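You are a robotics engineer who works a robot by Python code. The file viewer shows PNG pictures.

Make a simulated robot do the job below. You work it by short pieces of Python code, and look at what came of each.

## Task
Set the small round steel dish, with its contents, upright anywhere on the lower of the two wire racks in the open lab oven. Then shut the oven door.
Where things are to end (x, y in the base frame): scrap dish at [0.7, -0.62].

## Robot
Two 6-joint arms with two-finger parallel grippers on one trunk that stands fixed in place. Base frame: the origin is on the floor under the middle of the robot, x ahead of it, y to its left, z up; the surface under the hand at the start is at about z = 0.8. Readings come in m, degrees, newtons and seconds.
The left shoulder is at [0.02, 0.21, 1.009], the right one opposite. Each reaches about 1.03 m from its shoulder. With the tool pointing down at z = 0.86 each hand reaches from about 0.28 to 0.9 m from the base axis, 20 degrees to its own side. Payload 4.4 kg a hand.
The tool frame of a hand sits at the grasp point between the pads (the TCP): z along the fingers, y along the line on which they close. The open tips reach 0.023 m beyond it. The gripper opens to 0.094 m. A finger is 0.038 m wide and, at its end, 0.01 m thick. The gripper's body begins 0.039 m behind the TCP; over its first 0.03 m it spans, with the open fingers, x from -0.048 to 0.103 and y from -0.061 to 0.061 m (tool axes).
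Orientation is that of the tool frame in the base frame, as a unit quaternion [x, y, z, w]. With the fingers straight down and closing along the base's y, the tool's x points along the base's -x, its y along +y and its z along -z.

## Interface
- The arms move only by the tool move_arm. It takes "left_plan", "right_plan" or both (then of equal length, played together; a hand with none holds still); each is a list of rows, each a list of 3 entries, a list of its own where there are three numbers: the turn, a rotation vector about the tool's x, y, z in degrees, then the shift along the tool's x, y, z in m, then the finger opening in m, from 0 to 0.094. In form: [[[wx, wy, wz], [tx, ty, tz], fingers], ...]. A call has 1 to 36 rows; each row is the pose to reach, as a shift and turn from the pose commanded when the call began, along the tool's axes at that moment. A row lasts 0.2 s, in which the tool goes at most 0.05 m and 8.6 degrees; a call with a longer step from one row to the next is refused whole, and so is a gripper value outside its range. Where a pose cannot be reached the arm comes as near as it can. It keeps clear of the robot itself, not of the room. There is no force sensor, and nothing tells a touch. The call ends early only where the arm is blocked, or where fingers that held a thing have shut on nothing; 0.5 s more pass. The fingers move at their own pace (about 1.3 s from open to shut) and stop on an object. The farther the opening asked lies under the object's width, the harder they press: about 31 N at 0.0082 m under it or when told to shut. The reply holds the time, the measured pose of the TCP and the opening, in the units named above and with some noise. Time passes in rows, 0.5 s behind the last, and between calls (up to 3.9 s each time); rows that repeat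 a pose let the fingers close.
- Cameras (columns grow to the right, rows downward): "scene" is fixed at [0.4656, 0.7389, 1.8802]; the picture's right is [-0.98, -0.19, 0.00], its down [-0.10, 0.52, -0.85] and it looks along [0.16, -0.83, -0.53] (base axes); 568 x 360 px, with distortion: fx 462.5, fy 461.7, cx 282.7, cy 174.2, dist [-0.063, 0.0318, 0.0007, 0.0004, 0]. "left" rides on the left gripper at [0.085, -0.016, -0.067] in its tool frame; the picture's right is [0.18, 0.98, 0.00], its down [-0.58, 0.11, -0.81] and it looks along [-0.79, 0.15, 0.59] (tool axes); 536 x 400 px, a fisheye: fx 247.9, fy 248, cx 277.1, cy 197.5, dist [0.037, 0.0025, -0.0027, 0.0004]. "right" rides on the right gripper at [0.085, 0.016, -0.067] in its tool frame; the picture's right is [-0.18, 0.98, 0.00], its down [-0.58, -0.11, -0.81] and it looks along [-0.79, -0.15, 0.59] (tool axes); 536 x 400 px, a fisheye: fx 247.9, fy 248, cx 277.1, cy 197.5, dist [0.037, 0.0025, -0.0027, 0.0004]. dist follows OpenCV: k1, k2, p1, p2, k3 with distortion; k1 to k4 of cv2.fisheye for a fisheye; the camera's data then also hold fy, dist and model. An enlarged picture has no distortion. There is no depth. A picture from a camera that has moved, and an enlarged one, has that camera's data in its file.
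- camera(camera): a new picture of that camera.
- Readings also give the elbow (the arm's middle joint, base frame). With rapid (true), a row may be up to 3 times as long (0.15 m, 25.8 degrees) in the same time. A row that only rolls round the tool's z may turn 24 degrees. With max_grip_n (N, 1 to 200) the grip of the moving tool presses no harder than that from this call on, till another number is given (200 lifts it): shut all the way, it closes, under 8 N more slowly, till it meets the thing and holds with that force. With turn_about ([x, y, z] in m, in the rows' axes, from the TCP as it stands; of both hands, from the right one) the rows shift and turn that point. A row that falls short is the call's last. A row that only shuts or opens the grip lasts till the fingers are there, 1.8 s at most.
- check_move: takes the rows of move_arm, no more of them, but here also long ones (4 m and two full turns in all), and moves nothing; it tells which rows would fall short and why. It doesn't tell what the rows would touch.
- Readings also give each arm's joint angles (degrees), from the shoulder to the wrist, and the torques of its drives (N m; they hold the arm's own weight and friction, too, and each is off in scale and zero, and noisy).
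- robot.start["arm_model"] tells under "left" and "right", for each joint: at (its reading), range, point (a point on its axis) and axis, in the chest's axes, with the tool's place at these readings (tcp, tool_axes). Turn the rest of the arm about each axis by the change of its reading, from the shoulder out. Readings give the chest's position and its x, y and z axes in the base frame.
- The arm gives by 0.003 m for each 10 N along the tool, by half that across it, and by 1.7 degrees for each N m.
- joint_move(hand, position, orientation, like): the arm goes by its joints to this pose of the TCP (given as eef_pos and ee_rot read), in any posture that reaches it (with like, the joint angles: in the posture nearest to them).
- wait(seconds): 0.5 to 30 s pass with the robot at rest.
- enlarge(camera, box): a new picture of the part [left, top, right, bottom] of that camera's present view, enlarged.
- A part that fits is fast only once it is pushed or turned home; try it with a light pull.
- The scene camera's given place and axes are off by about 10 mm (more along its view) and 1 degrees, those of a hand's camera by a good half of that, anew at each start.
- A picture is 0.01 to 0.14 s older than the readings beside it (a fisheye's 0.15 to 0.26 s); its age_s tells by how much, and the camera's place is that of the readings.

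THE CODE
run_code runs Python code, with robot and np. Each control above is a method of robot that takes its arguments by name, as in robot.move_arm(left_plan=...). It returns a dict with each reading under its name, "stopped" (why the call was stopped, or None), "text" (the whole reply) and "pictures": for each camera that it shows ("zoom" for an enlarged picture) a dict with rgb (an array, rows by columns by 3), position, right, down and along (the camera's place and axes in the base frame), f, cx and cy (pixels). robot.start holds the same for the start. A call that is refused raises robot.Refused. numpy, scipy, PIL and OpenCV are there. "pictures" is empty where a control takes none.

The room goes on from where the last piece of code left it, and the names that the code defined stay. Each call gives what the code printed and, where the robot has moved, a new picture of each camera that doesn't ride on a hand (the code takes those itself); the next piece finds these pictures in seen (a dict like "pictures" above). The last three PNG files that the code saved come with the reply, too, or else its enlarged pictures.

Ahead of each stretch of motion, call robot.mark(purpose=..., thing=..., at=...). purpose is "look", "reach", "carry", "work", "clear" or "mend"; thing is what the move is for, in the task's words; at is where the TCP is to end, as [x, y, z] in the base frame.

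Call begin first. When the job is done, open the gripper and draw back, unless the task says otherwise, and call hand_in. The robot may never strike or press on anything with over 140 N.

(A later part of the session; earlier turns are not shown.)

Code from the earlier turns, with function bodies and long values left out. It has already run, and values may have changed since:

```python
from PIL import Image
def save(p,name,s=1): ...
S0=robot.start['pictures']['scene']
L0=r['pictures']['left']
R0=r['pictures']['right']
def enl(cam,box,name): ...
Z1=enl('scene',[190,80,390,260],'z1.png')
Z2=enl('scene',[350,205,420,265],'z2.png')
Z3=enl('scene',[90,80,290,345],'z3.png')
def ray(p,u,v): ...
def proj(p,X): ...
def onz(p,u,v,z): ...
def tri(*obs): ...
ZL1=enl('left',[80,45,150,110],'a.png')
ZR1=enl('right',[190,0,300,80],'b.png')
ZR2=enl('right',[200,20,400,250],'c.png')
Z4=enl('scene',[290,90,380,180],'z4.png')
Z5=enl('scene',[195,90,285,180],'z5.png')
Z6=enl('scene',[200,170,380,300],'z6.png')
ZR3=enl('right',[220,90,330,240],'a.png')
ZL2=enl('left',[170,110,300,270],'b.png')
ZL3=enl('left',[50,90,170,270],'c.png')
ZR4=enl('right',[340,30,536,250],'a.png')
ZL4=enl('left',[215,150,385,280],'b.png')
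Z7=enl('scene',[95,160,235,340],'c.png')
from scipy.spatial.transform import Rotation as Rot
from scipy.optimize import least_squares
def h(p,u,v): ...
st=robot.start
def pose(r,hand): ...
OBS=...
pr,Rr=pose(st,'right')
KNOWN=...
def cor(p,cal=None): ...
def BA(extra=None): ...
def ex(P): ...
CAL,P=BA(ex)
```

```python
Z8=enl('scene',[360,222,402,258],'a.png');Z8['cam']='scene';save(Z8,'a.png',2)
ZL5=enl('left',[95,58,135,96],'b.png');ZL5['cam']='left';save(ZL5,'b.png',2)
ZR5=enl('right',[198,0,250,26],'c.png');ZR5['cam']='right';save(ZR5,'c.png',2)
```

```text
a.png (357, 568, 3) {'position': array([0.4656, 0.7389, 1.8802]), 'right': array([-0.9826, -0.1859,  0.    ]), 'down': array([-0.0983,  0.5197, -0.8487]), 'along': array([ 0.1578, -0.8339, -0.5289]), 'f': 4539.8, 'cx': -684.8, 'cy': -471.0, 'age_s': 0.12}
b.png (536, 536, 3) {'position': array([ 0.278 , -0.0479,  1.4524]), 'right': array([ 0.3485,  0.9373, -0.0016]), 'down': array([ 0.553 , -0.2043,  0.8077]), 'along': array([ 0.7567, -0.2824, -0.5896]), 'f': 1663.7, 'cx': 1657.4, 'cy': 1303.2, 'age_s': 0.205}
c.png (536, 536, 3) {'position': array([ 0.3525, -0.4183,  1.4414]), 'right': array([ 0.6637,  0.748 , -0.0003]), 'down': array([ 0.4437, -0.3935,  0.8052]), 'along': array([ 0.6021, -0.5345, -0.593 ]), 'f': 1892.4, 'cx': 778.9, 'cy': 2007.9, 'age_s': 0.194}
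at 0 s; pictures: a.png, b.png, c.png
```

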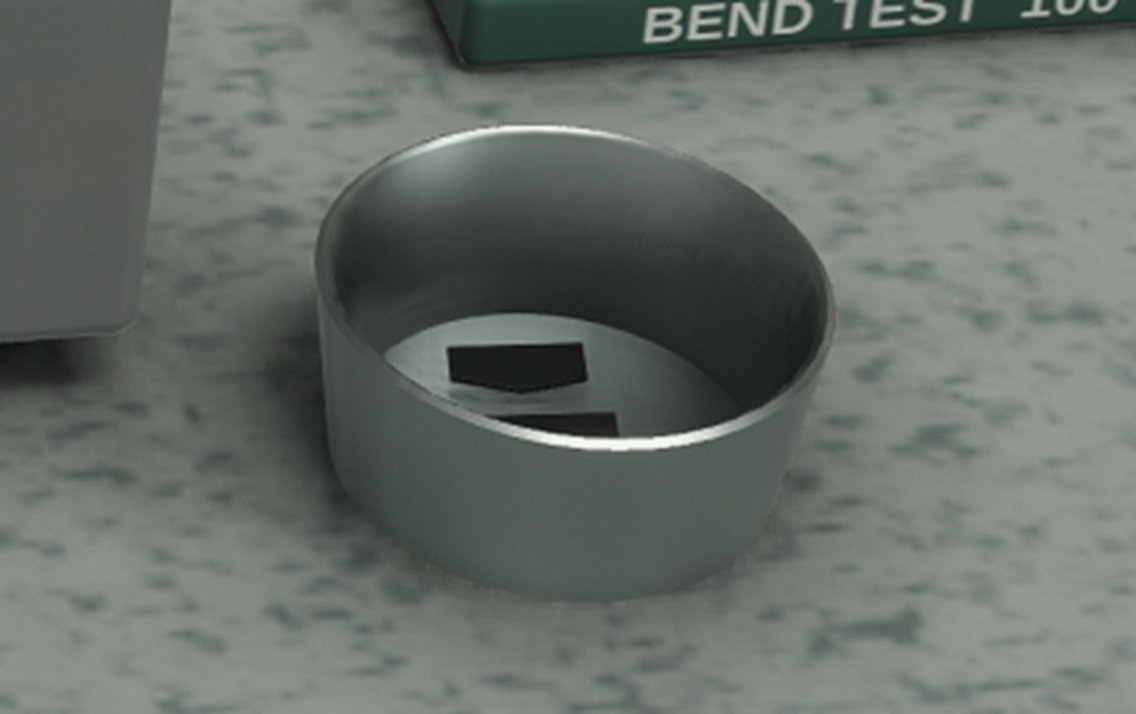

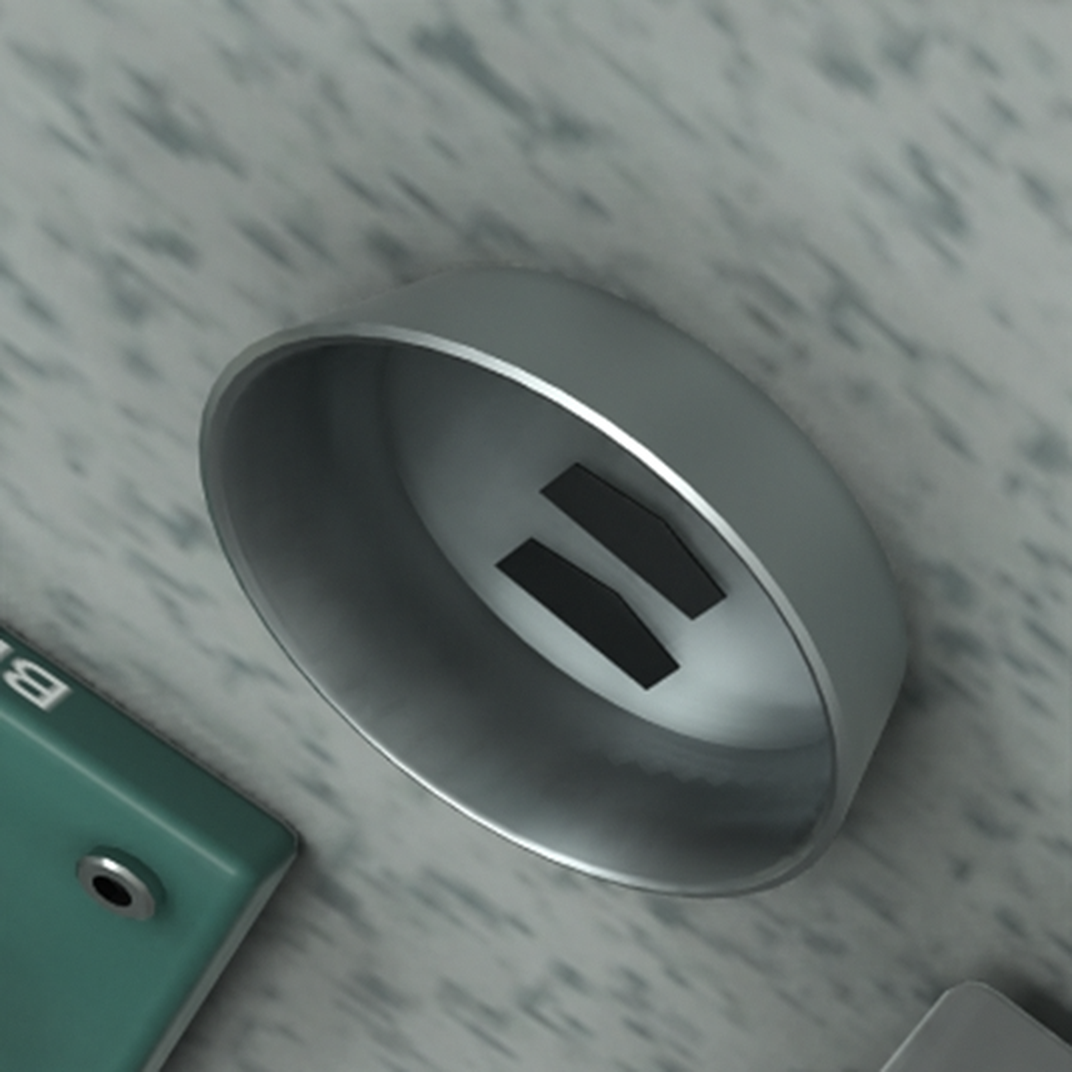

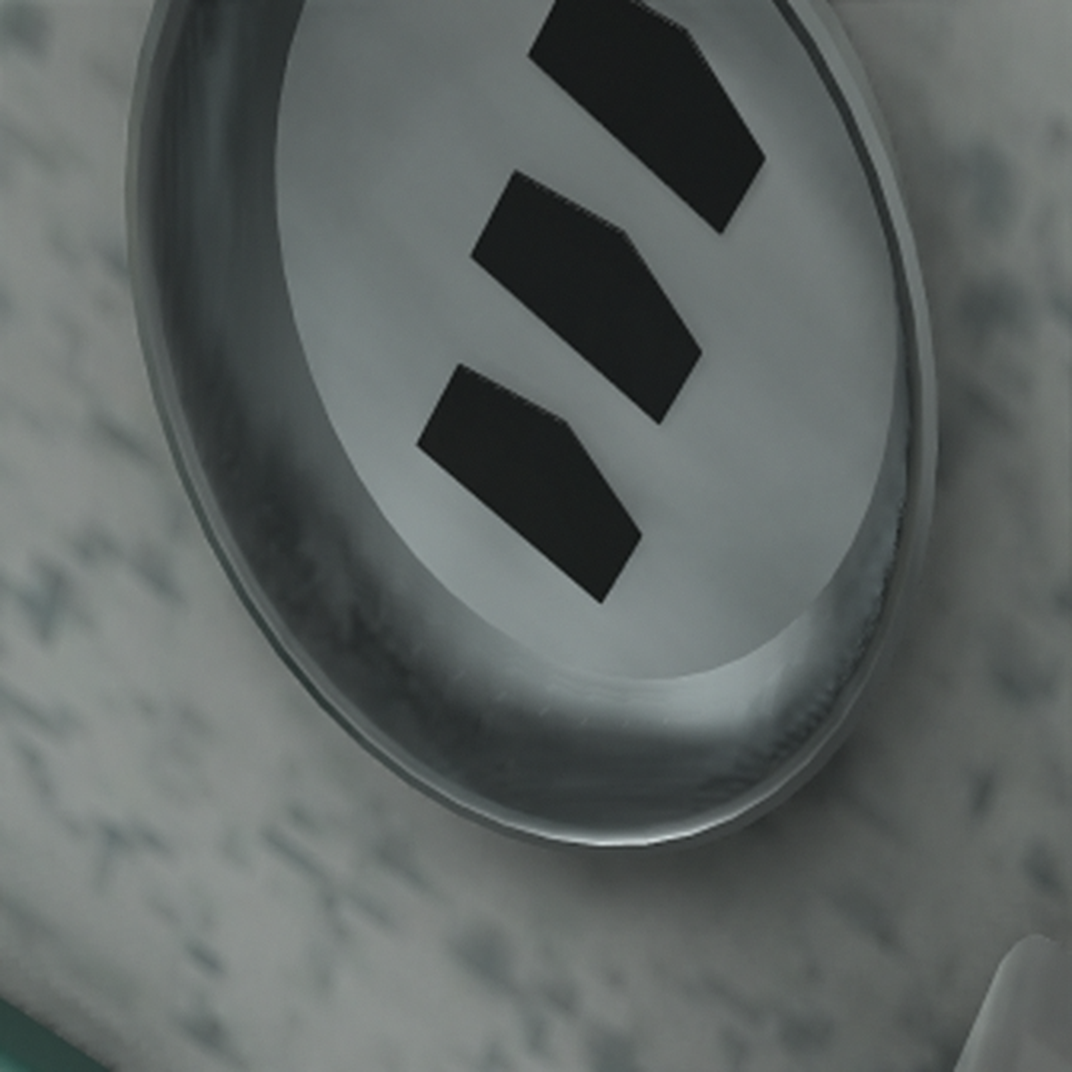

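```python
def C(o): return (cor(o[0]),o[1],o[2])
rim=[h(Z8,*a) for a in [(315,262),(540,125),(836,312),(620,451),(400,152),(750,186)]]+[h(ZL5,*a) for a in [(199,440),(350,322),(710,897),(848,745),(450,815),(300,675),(620,425)]]+[h(ZR5,*a) for a in [(125,200),(620,848),(938,430),(300,690),(850,710)]]
def f(x): return [np.linalg.norm(onz(*C(o),x[2])[:2]-x[:2])-x[3] for o in rim]
s=least_squares(f,[.37,-.54,.84,.04]);print(s.x,np.round(s.fun,4))
print('scrap',tri(C(h(Z8,447,347)),C(h(ZL5,647,689)),C(h(ZR5,601,603))))
print('scrap',tri(C(h(Z8,583,343)),C(h(ZL5,496,565)),C(h(ZR5,417,443))))
for o in [h(Z8,590,601),h(ZL5,720,355)]:
    print('bottom r',np.linalg.norm(onz(*C(o),.802)[:2]-s.x[:2]))
DISH=s.x
th=np.arctan2(*(P['low_wN']-P['low_w1'])[[1,0]]);print(np.degrees(th), np.degrees(np.arctan2(*(P['d_tl']-P['k40'])[[1,0]])))
th=np.radians(15.7)
U=np.array([np.cos(th),np.sin(th),0]);N=np.array([-np.sin(th),np.cos(th),0]);ZZ=np.array([0,0,1.])
O=(P['low_wN']+P['low_w1'])/2*[1,1,0]
def ov(X): X=np.array(X)-O;return np.array([X@U,X@N,X[2]])
def vo(u,n,z): return O+u*U+n*N+z*ZZ
print('O',O)
for n in P: print(n,ov(P[n]))
print('dish',ov(DISH[:3]),'target',ov([.7,-.62,0]))
# beaker
print('beaker rim',tri(C(h(S0,894,435)),C(h(L0,82,87))), onz(*C(h(S0,887,478)),.8))
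print('table edge',ov(onz(*C(h(S0,900,546)),.8)))
print('probe',tri(C(h(Z4,160,275)),C(h(ZR3,591,1003))),ov(tri(C(h(Z4,160,275)),C(h(ZR3,591,1003)))[0]))
Z9=enl('scene',[350,130,568,300],'a.png');Z9['cam']='scene';save(Z9,'a.png',2)
Z10=enl('scene',[350,10,568,220],'b.png');Z10['cam']='scene';save(Z10,'b.png',2)
Z11=enl('scene',[370,70,490,210],'c.png');Z11['cam']='scene';save(Z11,'c.png',2)
```

```text
[ 0.3571 -0.583   0.8406  0.046 ] [-0.0001 -0.0003 -0.      0.0004 -0.0006  0.0001 -0.0008 -0.0008  0.0004
  0.0007  0.002   0.0002  0.0006  0.     -0.001  -0.      0.0006 -0.0015]
scrap (array([ 0.3765, -0.605 ,  0.8054]), [0.0001, 0.0005, 0.0004])
scrap (array([ 0.352 , -0.61  ,  0.8057]), [0.0003, 0.0006, 0.0004])
bottom r 0.041408091253086206
bottom r 0.041104725003221064
15.705557958212106 15.652964933423627
O [ 0.6866 -0.5613  0.    ]
screw1 [-0.3515 -0.0593  0.8249]
screw2 [-0.3526 -0.2749  0.8217]
d_tr [0.0883 0.0494 0.9022]
d_br [0.0882 0.0482 0.847 ]
d_tl [0.1965 0.0482 0.9004]
d_bl [0.1966 0.0479 0.8465]
table [0.2606 0.2263 0.799 ]
door_bf [0.3808 0.5042 0.9358]
win_bf [0.3471 0.4098 1.0337]
win_bh [0.2473 0.1369 1.0337]
door_bh [0.2145 0.0448 0.9337]
k0 [-0.1612  0.0488  0.9016]
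k40 [-0.1902  0.0486  0.8725]
k200 [-0.1333  0.0489  0.8725]
low_w1 [-0.1756 -0.      1.0946]
up_w1 [-0.1754 -0.0003  1.2149]
low_wN [0.1756 0.     1.0949]
dish [-0.323   0.0683  0.8406] target [-0.0029 -0.0602  0.    ]
beaker rim (array([ 0.1374, -0.6355,  0.9115]), [0.0009, 0.0009]) [ 0.1287 -0.6563  0.8   ]
table edge [-0.5148  0.2332  0.8   ]
probe (array([ 0.7322, -0.7311,  1.1776]), [0.0004, 0.0004]) [-0.002  -0.1759  1.1776]
a.png (357, 568, 3) {'position': array([0.4656, 0.7389, 1.8802]), 'right': array([-0.9826, -0.1859,  0.    ]), 'down': array([-0.0983,  0.5197, -0.8487]), 'along': array([ 0.1578, -0.8339, -0.5289]), 'f': 950.0, 'cx': -58.6, 'cy': 93.0, 'age_s': 0.12}
b.png (357, 568, 3) {'position': array([0.4656, 0.7389, 1.8802]), 'right': array([-0.9826, -0.1859,  0.    ]), 'down': array([-0.0983,  0.5197, -0.8487]), 'along': array([ 0.1578, -0.8339, -0.5289]), 'f': 767.2, 'cx': 62.0, 'cy': 279.8, 'age_s': 0.12}
c.png (357, 568, 3) {'position': array([0.4656, 0.7389, 1.8802]), 'right': array([-0.9826, -0.1859,  0.    ]), 'down': array([-0.0983,  0.5197, -0.8487]), 'along': array([ 0.1578, -0.8339, -0.5289]), 'f': 1162.3, 'cx': -90.2, 'cy': 266.2, 'age_s': 0.12}
at 0 s; pictures: a.png, b.png, c.png
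```

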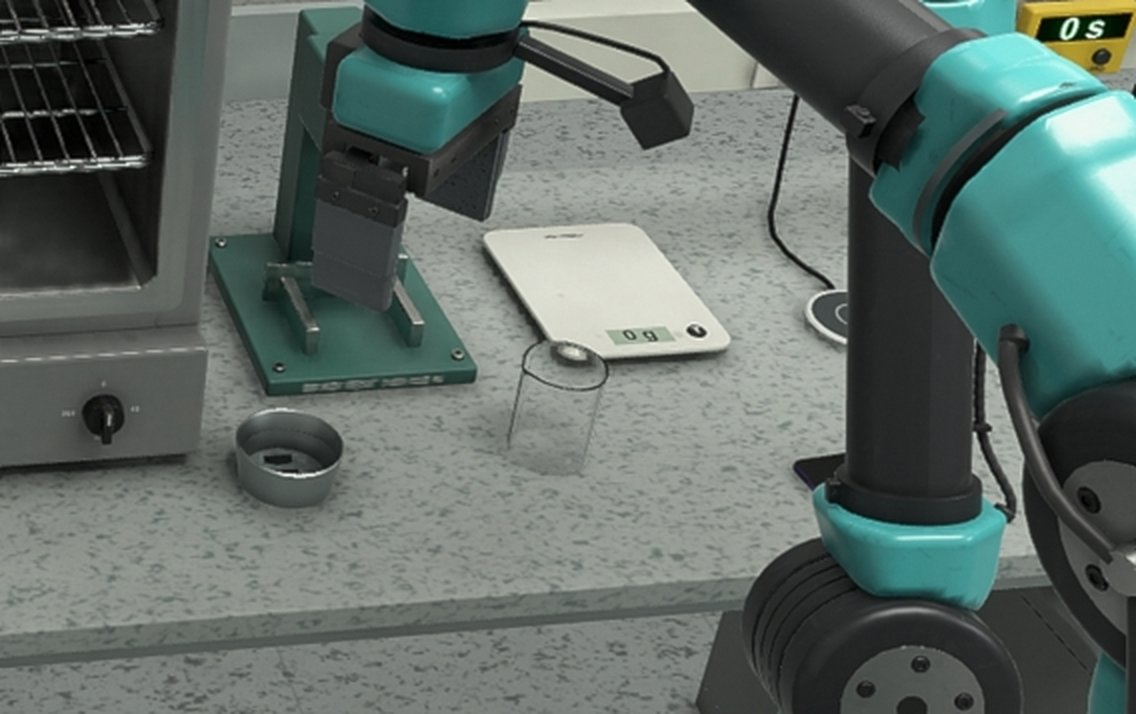

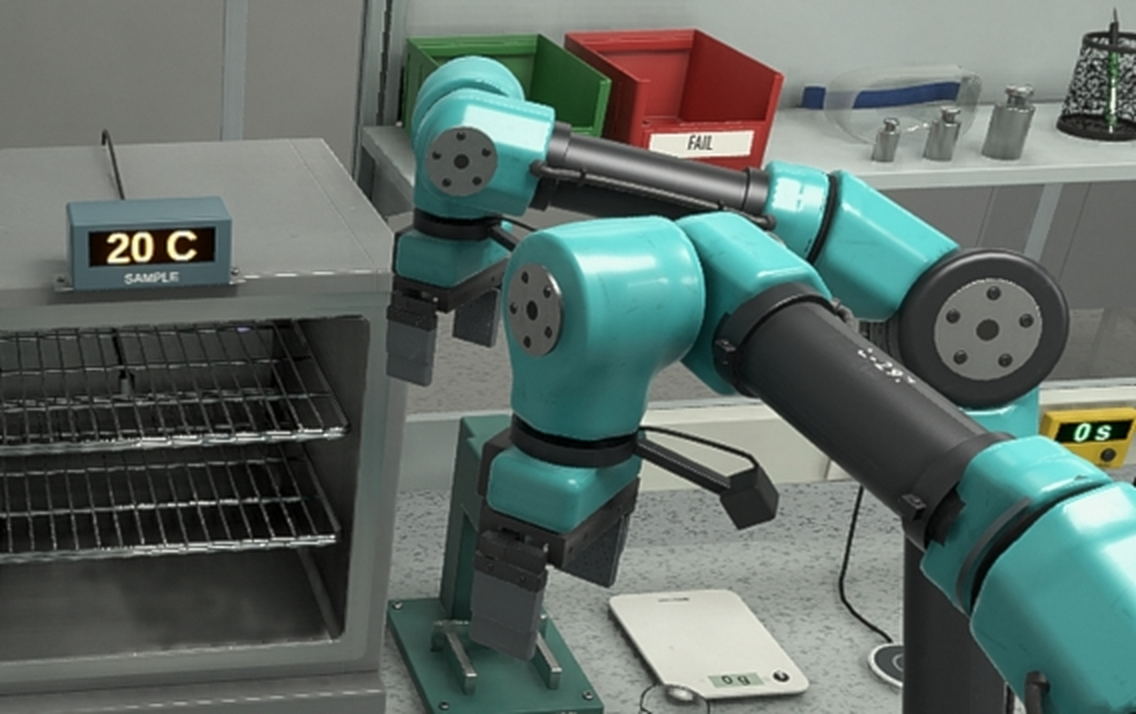

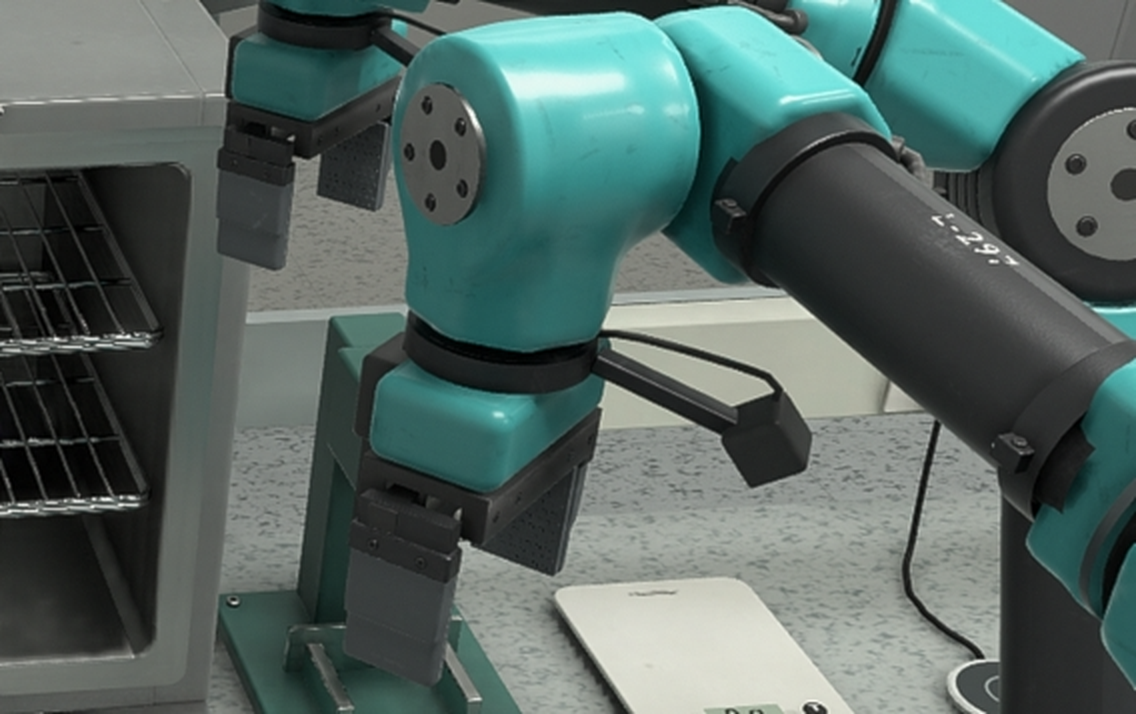

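```python
AM=st['arm_model'];CH=np.array([0,0,1.009])
def fk(hand,q,full=False):
    m=AM[hand];Rm=np.eye(3);t=np.zeros(3);pts=[]
    for i in range(7):
        p=np.array(m['point'][i]);a=np.array(m['axis'][i]);pts.append(Rm@p+t+CH)
        if np.linalg.norm(a)<.5: continue
        Ri=Rot.from_rotvec(a/np.linalg.norm(a)*np.radians(q[i]-m['at'][i])).as_matrix()
        t=t+Rm@(p-Ri@p);Rm=Rm@Ri
    pos=Rm@np.array(m['tcp'])+t+CH;Rt=Rot.from_matrix(Rm@np.array(m['tool_axes']).T)
    return (pos,Rt,np.array(pts)) if full else (pos,Rt)
IDX=[0,1,3,4,5,6]
def ik(hand,pos,Rt,q0):
    rg=np.array(AM[hand]['range'])[IDX]
    def mk(x): q=np.zeros(7);q[IDX]=x;return q
    def f(x):
        p,R_=fk(hand,mk(x));return np.r_[(p-pos),(R_*Rt.inv()).as_rotvec()*.2]
    s=least_squares(f,np.clip(np.array(q0,float)[IDX],rg[:,0]+.01,rg[:,1]-.01),bounds=(rg[:,0],rg[:,1]),xtol=1e-10,gtol=1e-12)
    return mk(s.x),np.linalg.norm(s.fun)
def allik(hand,pos,Rt,n=30):
    rg=np.array(AM[hand]['range']);out=[];rs=np.random.RandomState(0)
    for _ in range(n):
        q,e=ik(hand,pos,Rt,rs.uniform(rg[:,0],rg[:,1]))
        if e<1e-4 and not any(np.abs(q-o).max()<1 for o in out): out.append(q)
    return out
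def ori(yaw,pitch,up=True):
    y,p=np.radians([yaw,pitch]);z=np.array([np.cos(y)*np.cos(p),np.sin(y)*np.cos(p),-np.sin(p)])
    x=np.array([np.cos(y)*np.sin(p),np.sin(y)*np.sin(p),np.cos(p)])*(1 if up else -1)
    return Rot.from_matrix(np.stack([x,np.cross(z,x),z],1))
print(fk('right',st['right_joint angles'])[0],fk('right',st['right_joint angles'])[1].as_quat())
for yaw in(-60,-74.3,-85):
    dv=np.array([np.cos(np.radians(yaw)),np.sin(np.radians(yaw)),0])
    for nm,pp in[('pre',np.r_[DISH[:2],.86]-.09*dv),('grasp',np.r_[DISH[:2],.845]-.01*dv),('front',vo(0,.12,1.15)),('in',vo(0,-.05,1.14))]:
        print(yaw,nm,[np.round(q) for q in allik('right',pp,ori(yaw,15),16)])
# door
def onplane(o,p0,nrm):
    a,d=ray(*C(o));return a+d*((p0-a)@nrm)/(d@nrm)
dd=P['door_bf']-P['door_bh'];dd[2]=0;print('door len',np.linalg.norm(dd));dd/=np.linalg.norm(dd);dn=np.array([dd[1],-dd[0],0]);print('door dir',np.degrees(np.arctan2(dd[1],dd[0])))
for nm,o in[('top inner',h(Z7,424,109)),('top outer',h(Z7,362,99)),('bot outer',h(Z7,499,679))]:
    X=onplane(o,P['door_bf'],dd);print(nm,X,(X-P['door_bf'])@dn)
for nm,o in[('hinge top inner',h(Z5,381,60)),('hinge top outer',h(Z5,296,52))]:
    X=onplane(o,P['door_bh'],dd);print(nm,X,ov(X))
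for nm,o in[('uprim top',h(Z4,400,366)),('uprim bot',h(Z4,400,393)),('lowrim top',h(Z4,400,624)),('lowrim bot',h(Z4,400,648))]:
    print(nm,ov(onplane(o,vo(0,.002,0),N)))
for nn in(.02,.03):
  for nm,o in[('open top',h(Z4,400,103)),('open right',h(Z4,715,400)),('oven top',h(Z10,330,272)),('ledge',h(Z6,700,222))]:
    print(nn,nm,ov(onplane(o,vo(0,nn,0),N)))
```

```text
[ 0.4179 -0.4758  1.3741] [ 0.2675  0.9635 -0.0002 -0.0004]
-60 pre []
-60 grasp [array([ 34.,  40.,   0., 140.,  27., -92., 170.])]
-60 front [array([   5.,   23.,    0.,  115., -119.,   70.,  -46.]), array([ -0.,  25.,   0.,  93.,  73., -66., 113.])]
-60 in [array([  20.,   29.,    0.,   97., -126.,   54.,  -51.]), array([ 14.,  30.,   0.,  76.,  72., -50., 104.])]
-74.3 pre []
-74.3 grasp [array([  48.,   40.,    0.,  147., -153.,  100.,   -2.]), array([ 30.,  41.,   0., 134.,  44., -90., 171.])]
-74.3 front [array([   2.,   28.,    0.,  109., -106.,   81.,  -47.]), array([ -1.,  30.,   0.,  86.,  80., -79., 112.])]
-74.3 in [array([  17.,   33.,    0.,   92., -113.,   67.,  -55.]), array([ 13.,  35.,   0.,  69.,  78., -64., 102.])]
-85 pre []
-85 grasp [array([  42.,   40.,    0.,  145., -137.,   99.,    2.]), array([ 29.,  42.,   0., 128.,  56., -89., 170.])]
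-85 front [array([  1.,  31.,   0., 103., -97.,  90., -47.]), array([ -1.,  33.,   0.,  80.,  84., -88., 112.])]
-85 in [array([  15.,   37.,    0.,   86., -105.,   76.,  -57.]), array([ 12.,  39.,   0.,  62.,  82., -74., 101.])]
door len 0.48862774115232166
door dir 85.79851819167274
top inner [0.9162 0.0272 1.3763] -0.0005122373285729515
top outer [0.9515 0.0246 1.377 ] 0.03487960218649605
bot outer [0.9517 0.0246 0.9353] 0.035103502645647135
hinge top inner [ 0.8799 -0.46    1.3779] [0.2135 0.0451 1.3779]
hinge top outer [ 0.9129 -0.4625  1.378 ] [0.2446 0.0339 1.378 ]
uprim top [-0.0813  0.002   1.2165]
uprim bot [-0.0817  0.002   1.2043]
lowrim top [-0.0848  0.002   1.0955]
lowrim bot [-0.0852  0.002   1.0837]
0.02 open top [-0.0749  0.02    1.3375]
0.02 open right [-0.2073  0.02    1.2031]
0.02 oven top [-0.1662  0.02    1.3811]
0.02 ledge [-0.0876  0.02    0.9366]
0.03 open top [-0.0732  0.03    1.3417]
0.03 open right [-0.2046  0.03    1.2083]
0.03 oven top [-0.1637  0.03    1.3849]
0.03 ledge [-0.0858  0.03    0.9439]
at 0 s; pictures: none, as the robot has not moved
```

```python
for pitch in(15,20):
  for yaw in(-90,-95,-100,-105,-110,-115):
    dv=np.array([np.cos(np.radians(yaw)),np.sin(np.radians(yaw)),0]);out=[]
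    for b,z in[(.01,.845),(.05,.856),(.09,.88),(.10,.95)]:
        q,e=ik('right',np.r_[DISH[:2],z]-b*dv,ori(yaw,pitch),[42,40,0,140,-130,99,2]);out.append((np.round(q[IDX]).astype(int).tolist(),round(e,4)))
    print(pitch,yaw,out)
# hand shape from scene picture of left hand
pl,Rl=pose(st,'left')
def tool_y(o,y): return Rl.inv().apply(onplane(o,pl+Rl.apply([0,y,0]),Rl.apply([0,1,0]))-pl)
for nm,o,y in[('tip a',(343,650),.057),('tip b',(432,686),.057),('fing top a',(352,550),.057),('fing top b',(450,584),.057),('rail b',(487,495),.058),('rail b2',(482,541),.058),('teal top',(505,428),.055),('teal top a',(378,392),.055),
 ('cam low',(752,486),0),('cam in',(721,441),0),('cam out',(806,468),-.005),('cam top',(783,392),-.025),('brk root',(606,352),-.005),('motor top',(362,358),.02),('motor bot',(357,480),.02),('cable',(700,350),-.01)]:
    print(nm,tool_y(h(Z11,*o),y))
print(ov(tri(C((Z2,138,51)),C((ZL1,352,511)),C((ZR1,279,313)))[0]),ov(tri(C((Z2,131,199)),C((ZL1,420,415)),C((ZR1,299,228)))[0]))
Z12=enl('scene',[380,125,485,208],'c.png');Z12['cam']='scene';save(Z12,'c.png',2)
```

```text
15 -90 [([40, 40, 144, -129, 98, 3], np.float64(0.0)), ([34, 40, 147, -122, 99, 6], np.float64(0.0052)), ([25, 39, 147, -110, 98, 6], np.float64(0.0248)), ([18, 29, 147, -102, 94, -3], np.float64(0.0355))]
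15 -95 [([37, 40, 143, -122, 97, 4], np.float64(0.0)), ([31, 40, 146, -116, 98, 7], np.float64(0.0)), ([23, 39, 147, -106, 97, 7], np.float64(0.0091)), ([17, 29, 147, -99, 94, -2], np.float64(0.0184))]
15 -100 [([35, 41, 141, -116, 95, 5], np.float64(0.0)), ([29, 40, 143, -109, 96, 7], np.float64(0.0)), ([22, 39, 146, -102, 96, 8], np.float64(0.0)), ([16, 29, 147, -97, 94, 0], np.float64(0.001))]
15 -105 [([34, 41, 139, -109, 94, 5], np.float64(0.0)), ([27, 41, 141, -103, 95, 7], np.float64(0.0)), ([20, 39, 142, -96, 95, 7], np.float64(0.0)), ([15, 30, 144, -91, 94, -1], np.float64(0.0))]
15 -110 [([32, 41, 137, -103, 93, 5], np.float64(0.0)), ([26, 41, 138, -97, 94, 6], np.float64(0.0)), ([19, 40, 139, -90, 94, 5], np.float64(0.0)), ([14, 31, 140, -86, 95, -2], np.float64(0.0))]
15 -115 [([31, 42, 135, -97, 93, 4], np.float64(0.0)), ([25, 42, 135, -91, 93, 5], np.float64(0.0)), ([19, 40, 135, -85, 94, 4], np.float64(0.0)), ([14, 33, 136, -81, 95, -3], np.float64(0.0))]
20 -90 [([40, 38, 144, -130, 91, 2], np.float64(0.0)), ([33, 38, 147, -122, 93, 4], np.float64(0.0066)), ([25, 37, 147, -110, 92, 4], np.float64(0.0259)), ([18, 27, 147, -102, 88, -6], np.float64(0.0347))]
20 -95 [([37, 38, 143, -123, 91, 3], np.float64(0.0)), ([31, 38, 146, -117, 92, 5], np.float64(0.0)), ([23, 36, 147, -107, 91, 5], np.float64(0.0105)), ([17, 27, 147, -99, 89, -4], np.float64(0.0179))]
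20 -100 [([35, 38, 141, -116, 90, 3], np.float64(0.0)), ([29, 38, 144, -110, 90, 5], np.float64(0.0)), ([22, 36, 146, -103, 90, 6], np.float64(0.0)), ([16, 27, 147, -97, 89, -2], np.float64(0.0009))]
20 -105 [([34, 39, 139, -110, 89, 3], np.float64(0.0)), ([28, 39, 141, -103, 89, 5], np.float64(0.0)), ([20, 37, 143, -96, 89, 5], np.float64(0.0)), ([15, 28, 144, -91, 89, -3], np.float64(0.0))]
20 -110 [([32, 39, 137, -103, 88, 3], np.float64(0.0)), ([26, 39, 138, -97, 89, 4], np.float64(0.0)), ([19, 38, 139, -90, 89, 4], np.float64(0.0)), ([14, 29, 140, -85, 90, -4], np.float64(0.0))]
20 -115 [([31, 40, 135, -97, 88, 3], np.float64(0.0)), ([25, 40, 136, -92, 88, 4], np.float64(0.0)), ([19, 38, 136, -85, 89, 2], np.float64(0.0)), ([14, 31, 136, -80, 91, -5], np.float64(0.0))]
tip a [-0.0191  0.057   0.0214]
tip b [0.0192 0.057  0.021 ]
fing top a [-0.021   0.057  -0.0237]
fing top b [ 0.0198  0.057  -0.0253]
rail b [ 0.0286  0.058  -0.0672]
rail b2 [ 0.0296  0.058  -0.0483]
teal top [ 0.0298  0.055  -0.0937]
teal top a [-0.0201  0.055  -0.0909]
cam low [ 0.1007  0.     -0.0726]
cam in [ 0.0867 -0.     -0.0858]
cam out [ 0.1158 -0.005  -0.0833]
cam top [ 0.0965 -0.025  -0.0988]
brk root [ 0.038  -0.005  -0.1032]
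motor top [-0.0456  0.02   -0.0828]
motor bot [-0.0409  0.02   -0.0306]
cable [ 0.0695 -0.01   -0.1124]
[-0.2469  0.043   0.9272] [-0.2498  0.0467  0.82  ]
c.png (357, 568, 3) {'position': array([0.4656, 0.7389, 1.8802]), 'right': array([-0.9826, -0.1859,  0.    ]), 'down': array([-0.0983,  0.5197, -0.8487]), 'along': array([ 0.1578, -0.8339, -0.5289]), 'f': 1964.8, 'cx': -358.1, 'cy': 212.1, 'age_s': 0.12}
at 0 s; pictures: c.png
```

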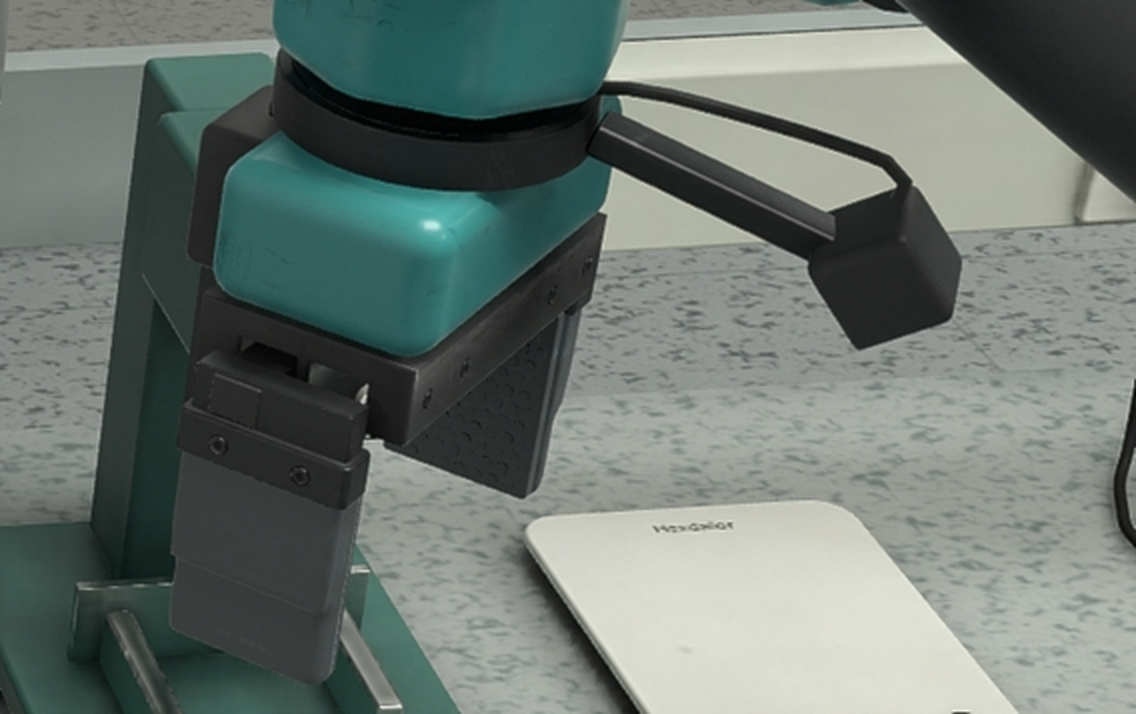

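```python
from PIL import ImageDraw
def boxpts(x0,x1,y0,y1,z0,z1,s=.008):
    g=[np.linspace(a,b,max(2,int(abs(b-a)/s)+2)) for a,b in((x0,x1),(y0,y1),(z0,z1))]
    G=np.stack(np.meshgrid(*g,indexing='ij'),-1);m=np.ones(G.shape[:3],bool);m[1:-1,1:-1,1:-1]=False
    return G[m]
def handpts(hand,w=.094):
    sg=1 if hand=='right' else -1
    parts={'finger':np.r_[boxpts(-.019,.019,w/2,w/2+.011,-.025,.023),boxpts(-.019,.019,-w/2-.011,-w/2,-.025,.023),boxpts(-.021,.021,w/2,w/2+.014,-.05,-.025),boxpts(-.021,.021,-w/2-.014,-w/2,-.05,-.025)],
    'body':boxpts(-.03,.03,-.061,.061,-.095,-.039),'motor':boxpts(-.048,-.03,-.03,.03,-.095,-.039)}
    Mc=np.array([[-.18*sg,.98,0],[-.58,-.11*sg,-.81],[-.79,-.15*sg,.59]])
    parts['cam']=boxpts(-.013,.013,-.013,.013,-.026,0)@Mc+[.085,.016*sg,-.067]
    parts['brk']=np.concatenate([np.linspace([.038,.005*sg,-.103+dz],[.087,.016*sg,-.086+dz],8) for dz in(-.005,.005)])
    return parts
def armsph(hand,q):
    pos,Rt,pt=fk(hand,q,True);z=Rt.apply([0,0,1]);W=pt[5]
    m=AM[hand]
    # forearm end = foot of wrist on axis 5
    q2=np.array(q,float);q2[4]+=180;W2=fk(hand,q2,True)[2][5];F=(W+W2)/2;a6=(F-W)/np.linalg.norm(F-W)
    S=[]
    def cap(a,b,r,n): S.extend([(*p,r) for p in np.linspace(a,b,n)])
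    cap(pt[1],pt[3],.06,10);cap(pt[3],pt[3],.1,1);cap(pt[3],pt[4],.06,4);cap(pt[4],F,.045,8);cap(W-a6*.015,F+a6*.015,.058,4);cap(W,pos-z*.11,.045,4)
    return np.array(S)
def boxd(X,lo,hi):
    d=np.maximum(np.array(lo)-X,X-np.array(hi));return np.linalg.norm(np.maximum(d,0),axis=-1)+np.minimum(d.max(-1),0)
def ovs(X): X=np.asarray(X)-O;return np.stack([X@U,X@N,X[...,2]],-1)
ENV={'table':([-1.5,-.6,.77],[.262,.232,.8]),'ovbase':([-.25,-.42,.8],[.25,.049,.93]),'ovfloor':([-.25,-.42,.9],[.25,.025,.97]),'ovR':([-.25,-.42,.9],[-.2,.025,1.385]),'ovL':([.2,-.42,.9],[.25,.025,1.385]),'ovtop':([-.25,-.42,1.337],[.25,.025,1.385]),
'meter':([-.11,-.05,1.38],[.06,.025,1.47]),'low':([-.2,-.33,1.083],[.2,.005,1.095]),'up':([-.2,-.33,1.204],[.2,.005,1.217]),'knob':([-.182,.04,.85],[-.14,.082,.893]),'beaker':([-.59,.04,.8],[-.51,.12,.915]),'bend':([-.53,-.3,.8],[-.335,-.04,1.25])}
def clear(hand,q,w=.094,pose_=None):
    pos,Rt=pose_ or fk(hand,q);S=armsph(hand,q);out={}
    for k,(lo,hi) in ENV.items():
        out[k+'/arm']=(boxd(ovs(S[:,:3]),lo,hi)-S[:,3]).min()
        for n,pp in handpts(hand,w).items(): out[k+'/'+n]=boxd(ovs(Rt.apply(pp)+pos),lo,hi).min()
    return [(k,round(float(v),3)) for k,v in sorted(out.items(),key=lambda a:a[1])[:4]]
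def draw(p,name,items,s=2):
    p=cor(p);im=Image.fromarray(p['rgb']).resize((p['rgb'].shape[1]*s,p['rgb'].shape[0]*s),Image.LANCZOS);d=ImageDraw.Draw(im)
    for X,col in items:
        X=np.atleast_2d(X);uv=(proj(p,X[:,:3])+.5)*s-.5
        for x,(u,v) in zip(X,uv):
            r=x[3]*p['f']*s/((x[:3]-p['position'])@p['along']) if len(x)>3 else .6
            d.ellipse([u-r,v-r,u+r,v+r],outline=col)
    im.save(name)
YAW=-102;PIT=15
dv=np.array([np.cos(np.radians(YAW)),np.sin(np.radians(YAW)),0])
G=np.r_[DISH[:2],.845]-.010*dv
qG,e=ik('right',G,ori(YAW,PIT),[42,40,0,140,-130,99,2]);print(qG,e,clear('right',qG))
print(fk('right',qG,True)[2])
qI,e=ik('right',vo(0,-.05,1.14),ori(-74.3,PIT),[17,33,0,92,-113,67,-55]);print(qI,e,clear('right',qI))
qI2,e=ik('right',vo(0,-.05,1.15),ori(-74.3,PIT),qI);print(clear('right',qI2))
draw(S0,'a.png',[(armsph('right',st['right_joint angles']),'red'),(armsph('left',st['left_joint angles']),'yellow')])
draw(S0,'b.png',[(armsph('right',qG),'red'),(armsph('right',qI),'yellow')]+[(fk('right',q)[1].apply(np.concatenate(list(handpts('right').values())))+fk('right',q)[0],'cyan') for q in(qG,qI)])
draw(Z12,'c.png',[(Rl.apply(v)+pl,c) for v,c in zip(handpts('left').values(),['red','yellow','blue','red','yellow'])])
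```

```text
[  34.59     40.6141    0.      140.2111 -112.9081   94.9612    4.8594] 4.613587850696362e-15 [('table/motor', 0.009), ('ovbase/finger', 0.016), ('table/finger', 0.021), ('table/body', 0.026)]
[[ 0.02   -0.1484  0.8413]
 [ 0.02   -0.2096  1.009 ]
 [ 0.0952 -0.2948  1.0913]
 [ 0.2961 -0.5012  1.2521]
 [ 0.3285 -0.4812  1.1325]
 [ 0.3948 -0.4059  0.8908]
 [ 0.3807 -0.4721  0.8727]]
[  16.6287   32.8778    0.       91.8125 -113.11     67.09    -54.6694] 5.143101421145811e-16 [('low/motor', 0.009), ('up/cam', 0.016), ('up/brk', 0.016), ('up/arm', 0.017)]
[('up/body', 0.008), ('up/arm', 0.012), ('low/motor', 0.019), ('up/finger', 0.021)]
at 0 s; pictures: a.png, b.png, c.png
```

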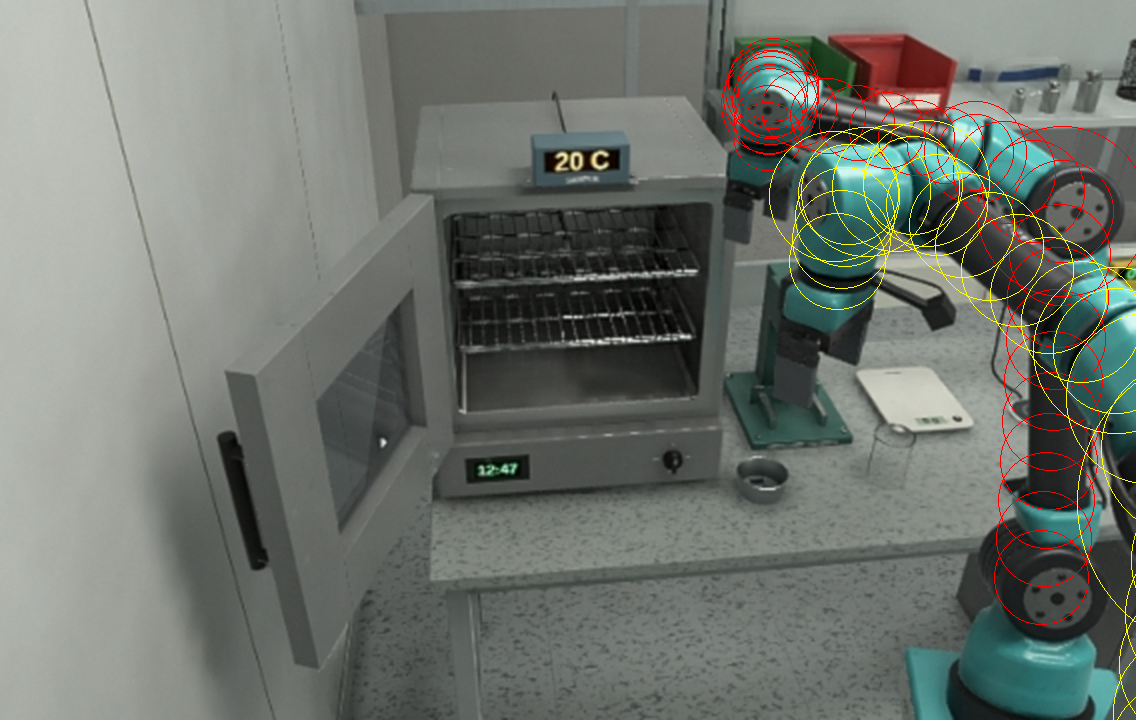

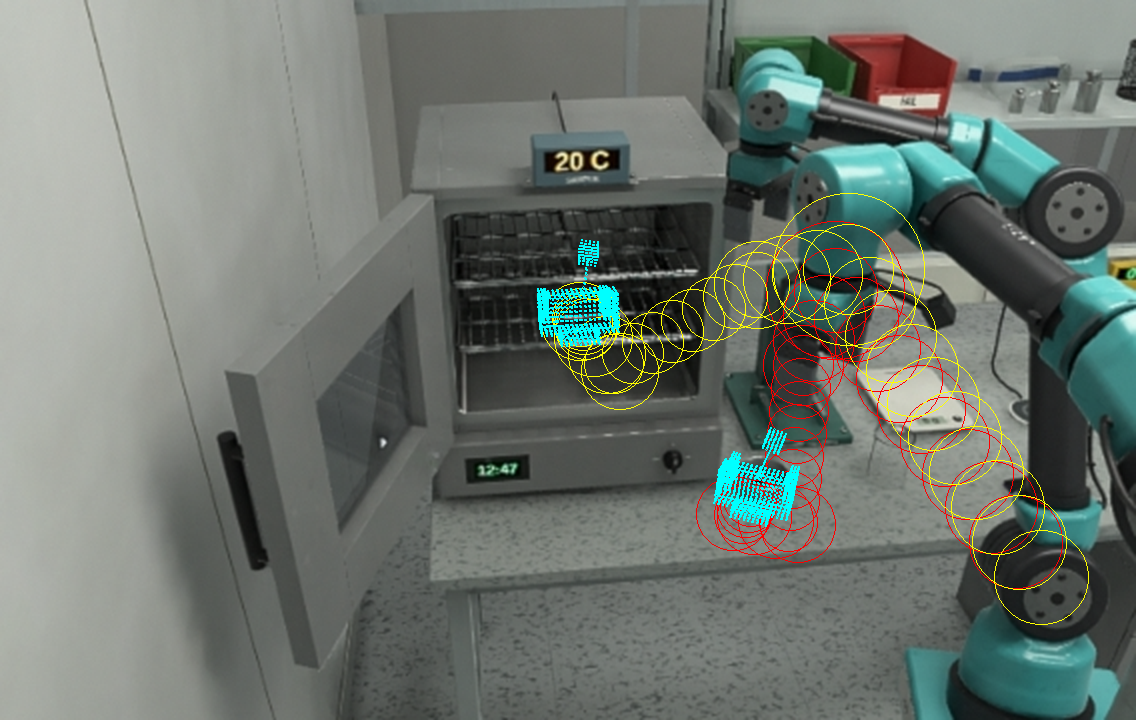

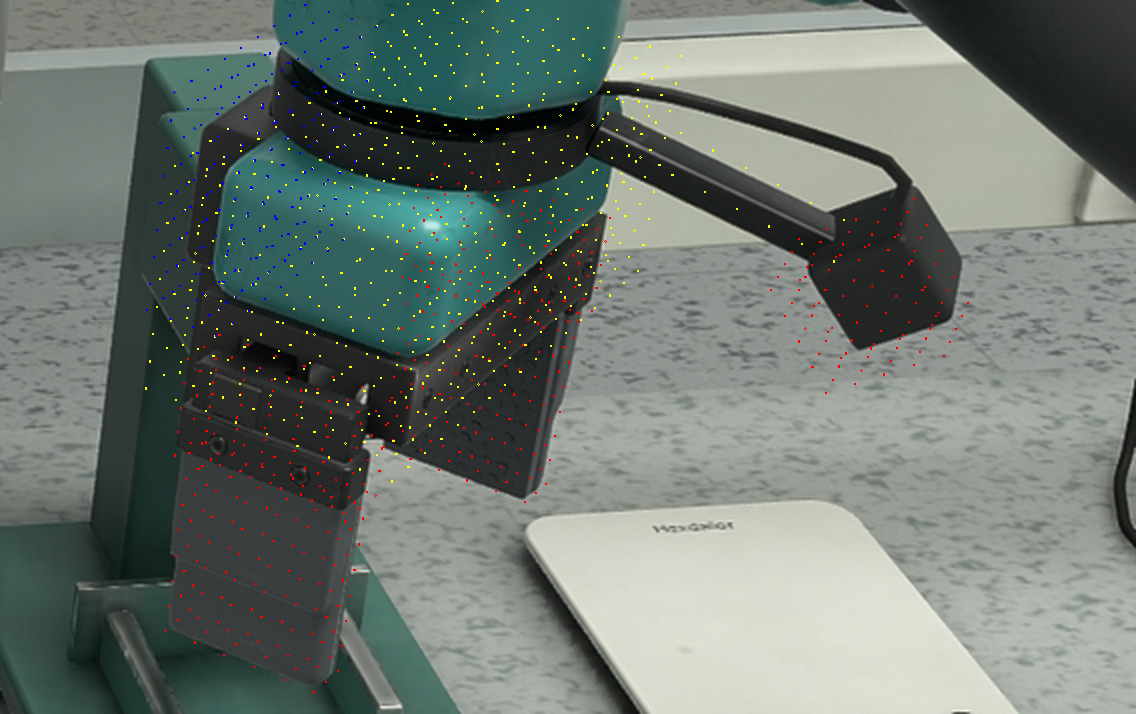

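```python
PIT=14
CMD={hd:(np.array(AM[hd]['tcp'])+CH,Rot.from_matrix(np.array(AM[hd]['tool_axes']).T)) for hd in('left','right')}
Q={hd:np.array(AM[hd]['at']) for hd in('left','right')}
def rows(hand,poses,w):
    p0,R0_=CMD[hand];ws=w if hasattr(w,'__len__') else [w]*len(poses)
    return [[np.degrees((R0_.inv()*R_).as_rotvec()).tolist(),R0_.inv().apply(p-p0).tolist(),float(wi)] for (p,R_),wi in zip(poses,ws)]
def audit(hand,poses,w=.094,step=1):
    q=Q[hand];pp=CMD[hand]
    for i,(p,R_) in enumerate(poses):
        q,e=ik(hand,p,R_,q)
        if i%step==0 or i==len(poses)-1: print(i,np.round(ov(p),3),'%.3f %.1f'%(np.linalg.norm(p-pp[0]),np.degrees((R_*pp[1].inv()).magnitude())),np.round(q[IDX]).astype(int),round(e,4),clear(hand,q,w)[:2])
        pp=(p,R_)
def go(hand,poses,w,**kw):
    r=robot.move_arm(**{hand+'_plan':rows(hand,poses,w)},**kw)
    CMD[hand]=poses[-1];Q[hand]=np.array(r[hand+'_joint angles'])
    p,R_=pose(r,hand)
    print('stopped',r['stopped'],'t',r['time'],'pos',p,'err',p-poses[-1][0],'rot err',np.degrees((R_*poses[-1][1].inv()).as_rotvec()),'w',r[hand+'_width'],'\n q',Q[hand],'tau',r[hand+'_joint torques'],list(r['pictures']))
    if r['stopped']: print(r['text'])
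    return r
def ease(n,a=.25):
    t=(np.arange(n)+.5)/n;v=np.minimum(1,np.minimum(t,1-t)/a);return np.cumsum(v)/v.sum()
RG=ori(YAW,PIT)
PRE=np.r_[DISH[:2],.862]-.07*dv
qP,e=ik('right',PRE,RG,qG);print(qP,e)
path=[fk('right',Q['right']+(qP-Q['right'])*s) for s in ease(24)]
audit('right',path)
print(robot.check_move(right_plan=rows('right',path,.094))['text'])
```

```text
[  25.1641   40.9275    0.      143.1497 -103.0497   96.573     8.0946] 4.133833100142497e-15
0 [-0.235  0.154  1.372] 0.003 0.6 [  0   1  79 -21 100  28] 0.0 [('ovR/body', 0.071), ('ovtop/body', 0.071)]
1 [-0.233  0.151  1.364] 0.009 1.9 [  0   1  80 -22 100  27] 0.0 [('ovR/body', 0.066), ('ovtop/body', 0.066)]
2 [-0.231  0.146  1.35 ] 0.015 3.2 [  1   2  81 -24 100  27] 0.0 [('ovR/body', 0.059), ('ovtop/body', 0.059)]
3 [-0.228  0.139  1.331] 0.020 4.4 [  2   4  83 -27 100  26] 0.0 [('ovR/body', 0.052), ('ovtop/body', 0.052)]
4 [-0.225  0.13   1.308] 0.025 5.7 [  3   5  86 -30 100  25] 0.0 [('ovR/body', 0.045), ('ovtop/body', 0.045)]
5 [-0.223  0.12   1.279] 0.030 6.9 [  4   7  89 -34 100  24] 0.0 [('ovR/body', 0.036), ('ovtop/body', 0.037)]
6 [-0.222  0.11   1.249] 0.032 7.6 [  5  10  93 -39  99  23] 0.0 [('ovR/finger', 0.026), ('ovR/body', 0.028)]
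7 [-0.222  0.101  1.22 ] 0.031 7.6 [  7  12  97 -43  99  22] 0.0 [('ovR/finger', 0.016), ('ovR/body', 0.021)]
8 [-0.223  0.093  1.191] 0.030 7.5 [  8  14 100 -48  99  21] 0.0 [('ovR/finger', 0.007), ('ovR/body', 0.016)]
9 [-0.225  0.087  1.163] 0.029 7.5 [ 10  16 104 -53  99  20] 0.0 [('ovR/finger', -0.001), ('ovR/body', 0.015)]
10 [-0.228  0.081  1.135] 0.029 7.5 [ 11  19 107 -57  99  19] 0.0 [('ovR/finger', -0.007), ('ovR/body', 0.017)]
11 [-0.231  0.077  1.107] 0.028 7.5 [ 12  21 111 -62  98  18] 0.0 [('ovR/finger', -0.011), ('ovR/body', 0.019)]
12 [-0.234  0.075  1.08 ] 0.028 7.5 [ 14  23 114 -66  98  17] 0.0 [('ovR/finger', -0.014), ('ovR/body', 0.022)]
13 [-0.238  0.074  1.052] 0.028 7.5 [ 15  25 118 -71  98  16] 0.0 [('ovR/finger', -0.014), ('low/finger', 0.024)]
14 [-0.243  0.075  1.024] 0.028 7.5 [ 17  27 122 -75  98  15] 0.0 [('ovR/finger', -0.012), ('ovR/body', 0.03)]
15 [-0.249  0.079  0.996] 0.029 7.5 [ 18  30 125 -80  98  14] 0.0 [('ovR/finger', -0.007), ('ovfloor/finger', 0.025)]
16 [-0.255  0.084  0.968] 0.029 7.5 [ 19  32 129 -85  97  12] 0.0 [('ovfloor/finger', 0.0), ('ovR/finger', 0.0)]
17 [-0.262  0.092  0.94 ] 0.030 7.6 [ 21  34 132 -89  97  11] 0.0 [('ovbase/finger', 0.001), ('ovfloor/finger', 0.011)]
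18 [-0.27   0.101  0.916] 0.028 6.9 [ 22  36 136 -93  97  10] 0.0 [('ovbase/finger', -0.001), ('ovfloor/finger', 0.022)]
19 [-0.277  0.11   0.896] 0.023 5.7 [ 23  38 138 -97  97  10] 0.0 [('ovbase/finger', 0.008), ('knob/finger', 0.032)]
20 [-0.283  0.118  0.881] 0.018 4.4 [  24   39  140 -100   97    9] 0.0 [('ovbase/finger', 0.017), ('table/motor', 0.04)]
21 [-0.287  0.125  0.87 ] 0.013 3.2 [  25   40  142 -102   97    8] 0.0 [('ovbase/finger', 0.024), ('table/motor', 0.032)]
22 [-0.29   0.129  0.864] 0.008 1.9 [  25   41  143 -103   97    8] 0.0 [('table/motor', 0.027), ('ovbase/finger', 0.029)]
23 [-0.29   0.13   0.862] 0.003 0.6 [  25   41  143 -103   97    8] 0.0 [('table/motor', 0.025), ('ovbase/finger', 0.031)]
every row is in reach
at 0 s; pictures: scene
```

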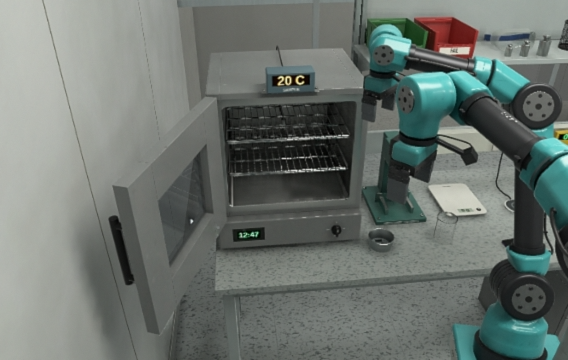

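```python
ss=ease(24)
path=[(CMD['right'][0]+(PRE-CMD['right'][0])*s+N*.012*np.sin(np.pi*s),fk('right',Q['right']+(qP-Q['right'])*s)[1]) for s in ss]
audit('right',path)
print(robot.check_move(right_plan=rows('right',path,.094))['text'])
```

```text
0 [-0.236  0.155  1.372] 0.002 0.6 [  0   1  79 -21 100  28] 0.0 [('ovR/body', 0.072), ('ovtop/body', 0.072)]
1 [-0.237  0.155  1.365] 0.007 1.9 [  0   1  81 -22 100  28] 0.0 [('ovR/body', 0.071), ('ovtop/body', 0.071)]
2 [-0.238  0.156  1.353] 0.012 3.2 [  0   1  83 -24 100  28] 0.0 [('ovR/body', 0.07), ('ovtop/body', 0.07)]
3 [-0.24   0.156  1.337] 0.017 4.4 [  0   1  86 -26 101  28] 0.0 [('ovR/body', 0.07), ('ovtop/body', 0.07)]
4 [-0.242  0.157  1.315] 0.021 5.7 [  0   2  90 -29 101  28] 0.0 [('ovR/body', 0.071), ('ovtop/body', 0.071)]
5 [-0.245  0.157  1.289] 0.026 6.9 [  0   3  95 -33 101  28] 0.0 [('ovR/body', 0.073), ('ovtop/body', 0.073)]
6 [-0.248  0.157  1.261] 0.029 7.6 [  1   4 100 -37 101  28] 0.0 [('ovR/body', 0.075), ('ovR/finger', 0.077)]
7 [-0.251  0.157  1.232] 0.029 7.6 [  1   6 105 -41 101  28] 0.0 [('ovR/finger', 0.076), ('ovR/body', 0.078)]
8 [-0.254  0.157  1.204] 0.029 7.5 [  2   7 110 -44 101  27] 0.0 [('ovR/finger', 0.074), ('ovR/body', 0.08)]
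9 [-0.257  0.157  1.175] 0.029 7.5 [  3  10 114 -48 101  26] 0.0 [('ovR/finger', 0.072), ('ovR/body', 0.082)]
10 [-0.26   0.156  1.147] 0.029 7.5 [  4  12 118 -52 100  26] 0.0 [('ovR/finger', 0.07), ('ovR/body', 0.084)]
11 [-0.263  0.155  1.118] 0.029 7.5 [  5  14 122 -56 100  25] 0.0 [('ovR/finger', 0.068), ('ovR/body', 0.086)]
12 [-0.266  0.153  1.09 ] 0.029 7.5 [  7  17 126 -60 100  24] 0.0 [('ovR/finger', 0.065), ('ovR/body', 0.089)]
13 [-0.269  0.151  1.061] 0.029 7.5 [  8  20 129 -64  99  23] 0.0 [('ovR/finger', 0.063), ('ovR/body', 0.091)]
14 [-0.272  0.149  1.033] 0.029 7.5 [ 10  23 132 -69  99  22] 0.0 [('ovR/finger', 0.062), ('ovR/body', 0.094)]
15 [-0.275  0.146  1.004] 0.029 7.5 [ 12  26 135 -74  98  20] 0.0 [('ovR/finger', 0.06), ('ovfloor/finger', 0.072)]
16 [-0.278  0.144  0.976] 0.029 7.5 [ 14  29 137 -79  98  19] 0.0 [('ovbase/finger', 0.058), ('ovR/finger', 0.06)]
17 [-0.281  0.14   0.947] 0.029 7.6 [ 17  32 139 -84  98  17] 0.0 [('ovbase/finger', 0.037), ('ovfloor/finger', 0.06)]
18 [-0.284  0.137  0.921] 0.026 6.9 [ 19  35 141 -90  97  15] 0.0 [('ovbase/finger', 0.035), ('knob/finger', 0.058)]
19 [-0.286  0.135  0.9  ] 0.022 5.7 [ 21  37 142 -94  97  13] 0.0 [('ovbase/finger', 0.033), ('knob/finger', 0.055)]
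20 [-0.288  0.133  0.883] 0.017 4.4 [ 23  39 143 -98  97  11] 0.0 [('ovbase/finger', 0.032), ('table/motor', 0.043)]
21 [-0.289  0.131  0.871] 0.012 3.2 [  24   40  143 -101   97    9] 0.0 [('ovbase/finger', 0.031), ('table/motor', 0.033)]
22 [-0.29   0.131  0.864] 0.007 1.9 [  25   41  143 -102   97    8] 0.0 [('table/motor', 0.027), ('ovbase/finger', 0.031)]
23 [-0.29   0.13   0.862] 0.002 0.6 [  25   41  143 -103   97    8] 0.0 [('table/motor', 0.025), ('ovbase/finger', 0.031)]
every row is in reach
at 0 s; pictures: scene
```

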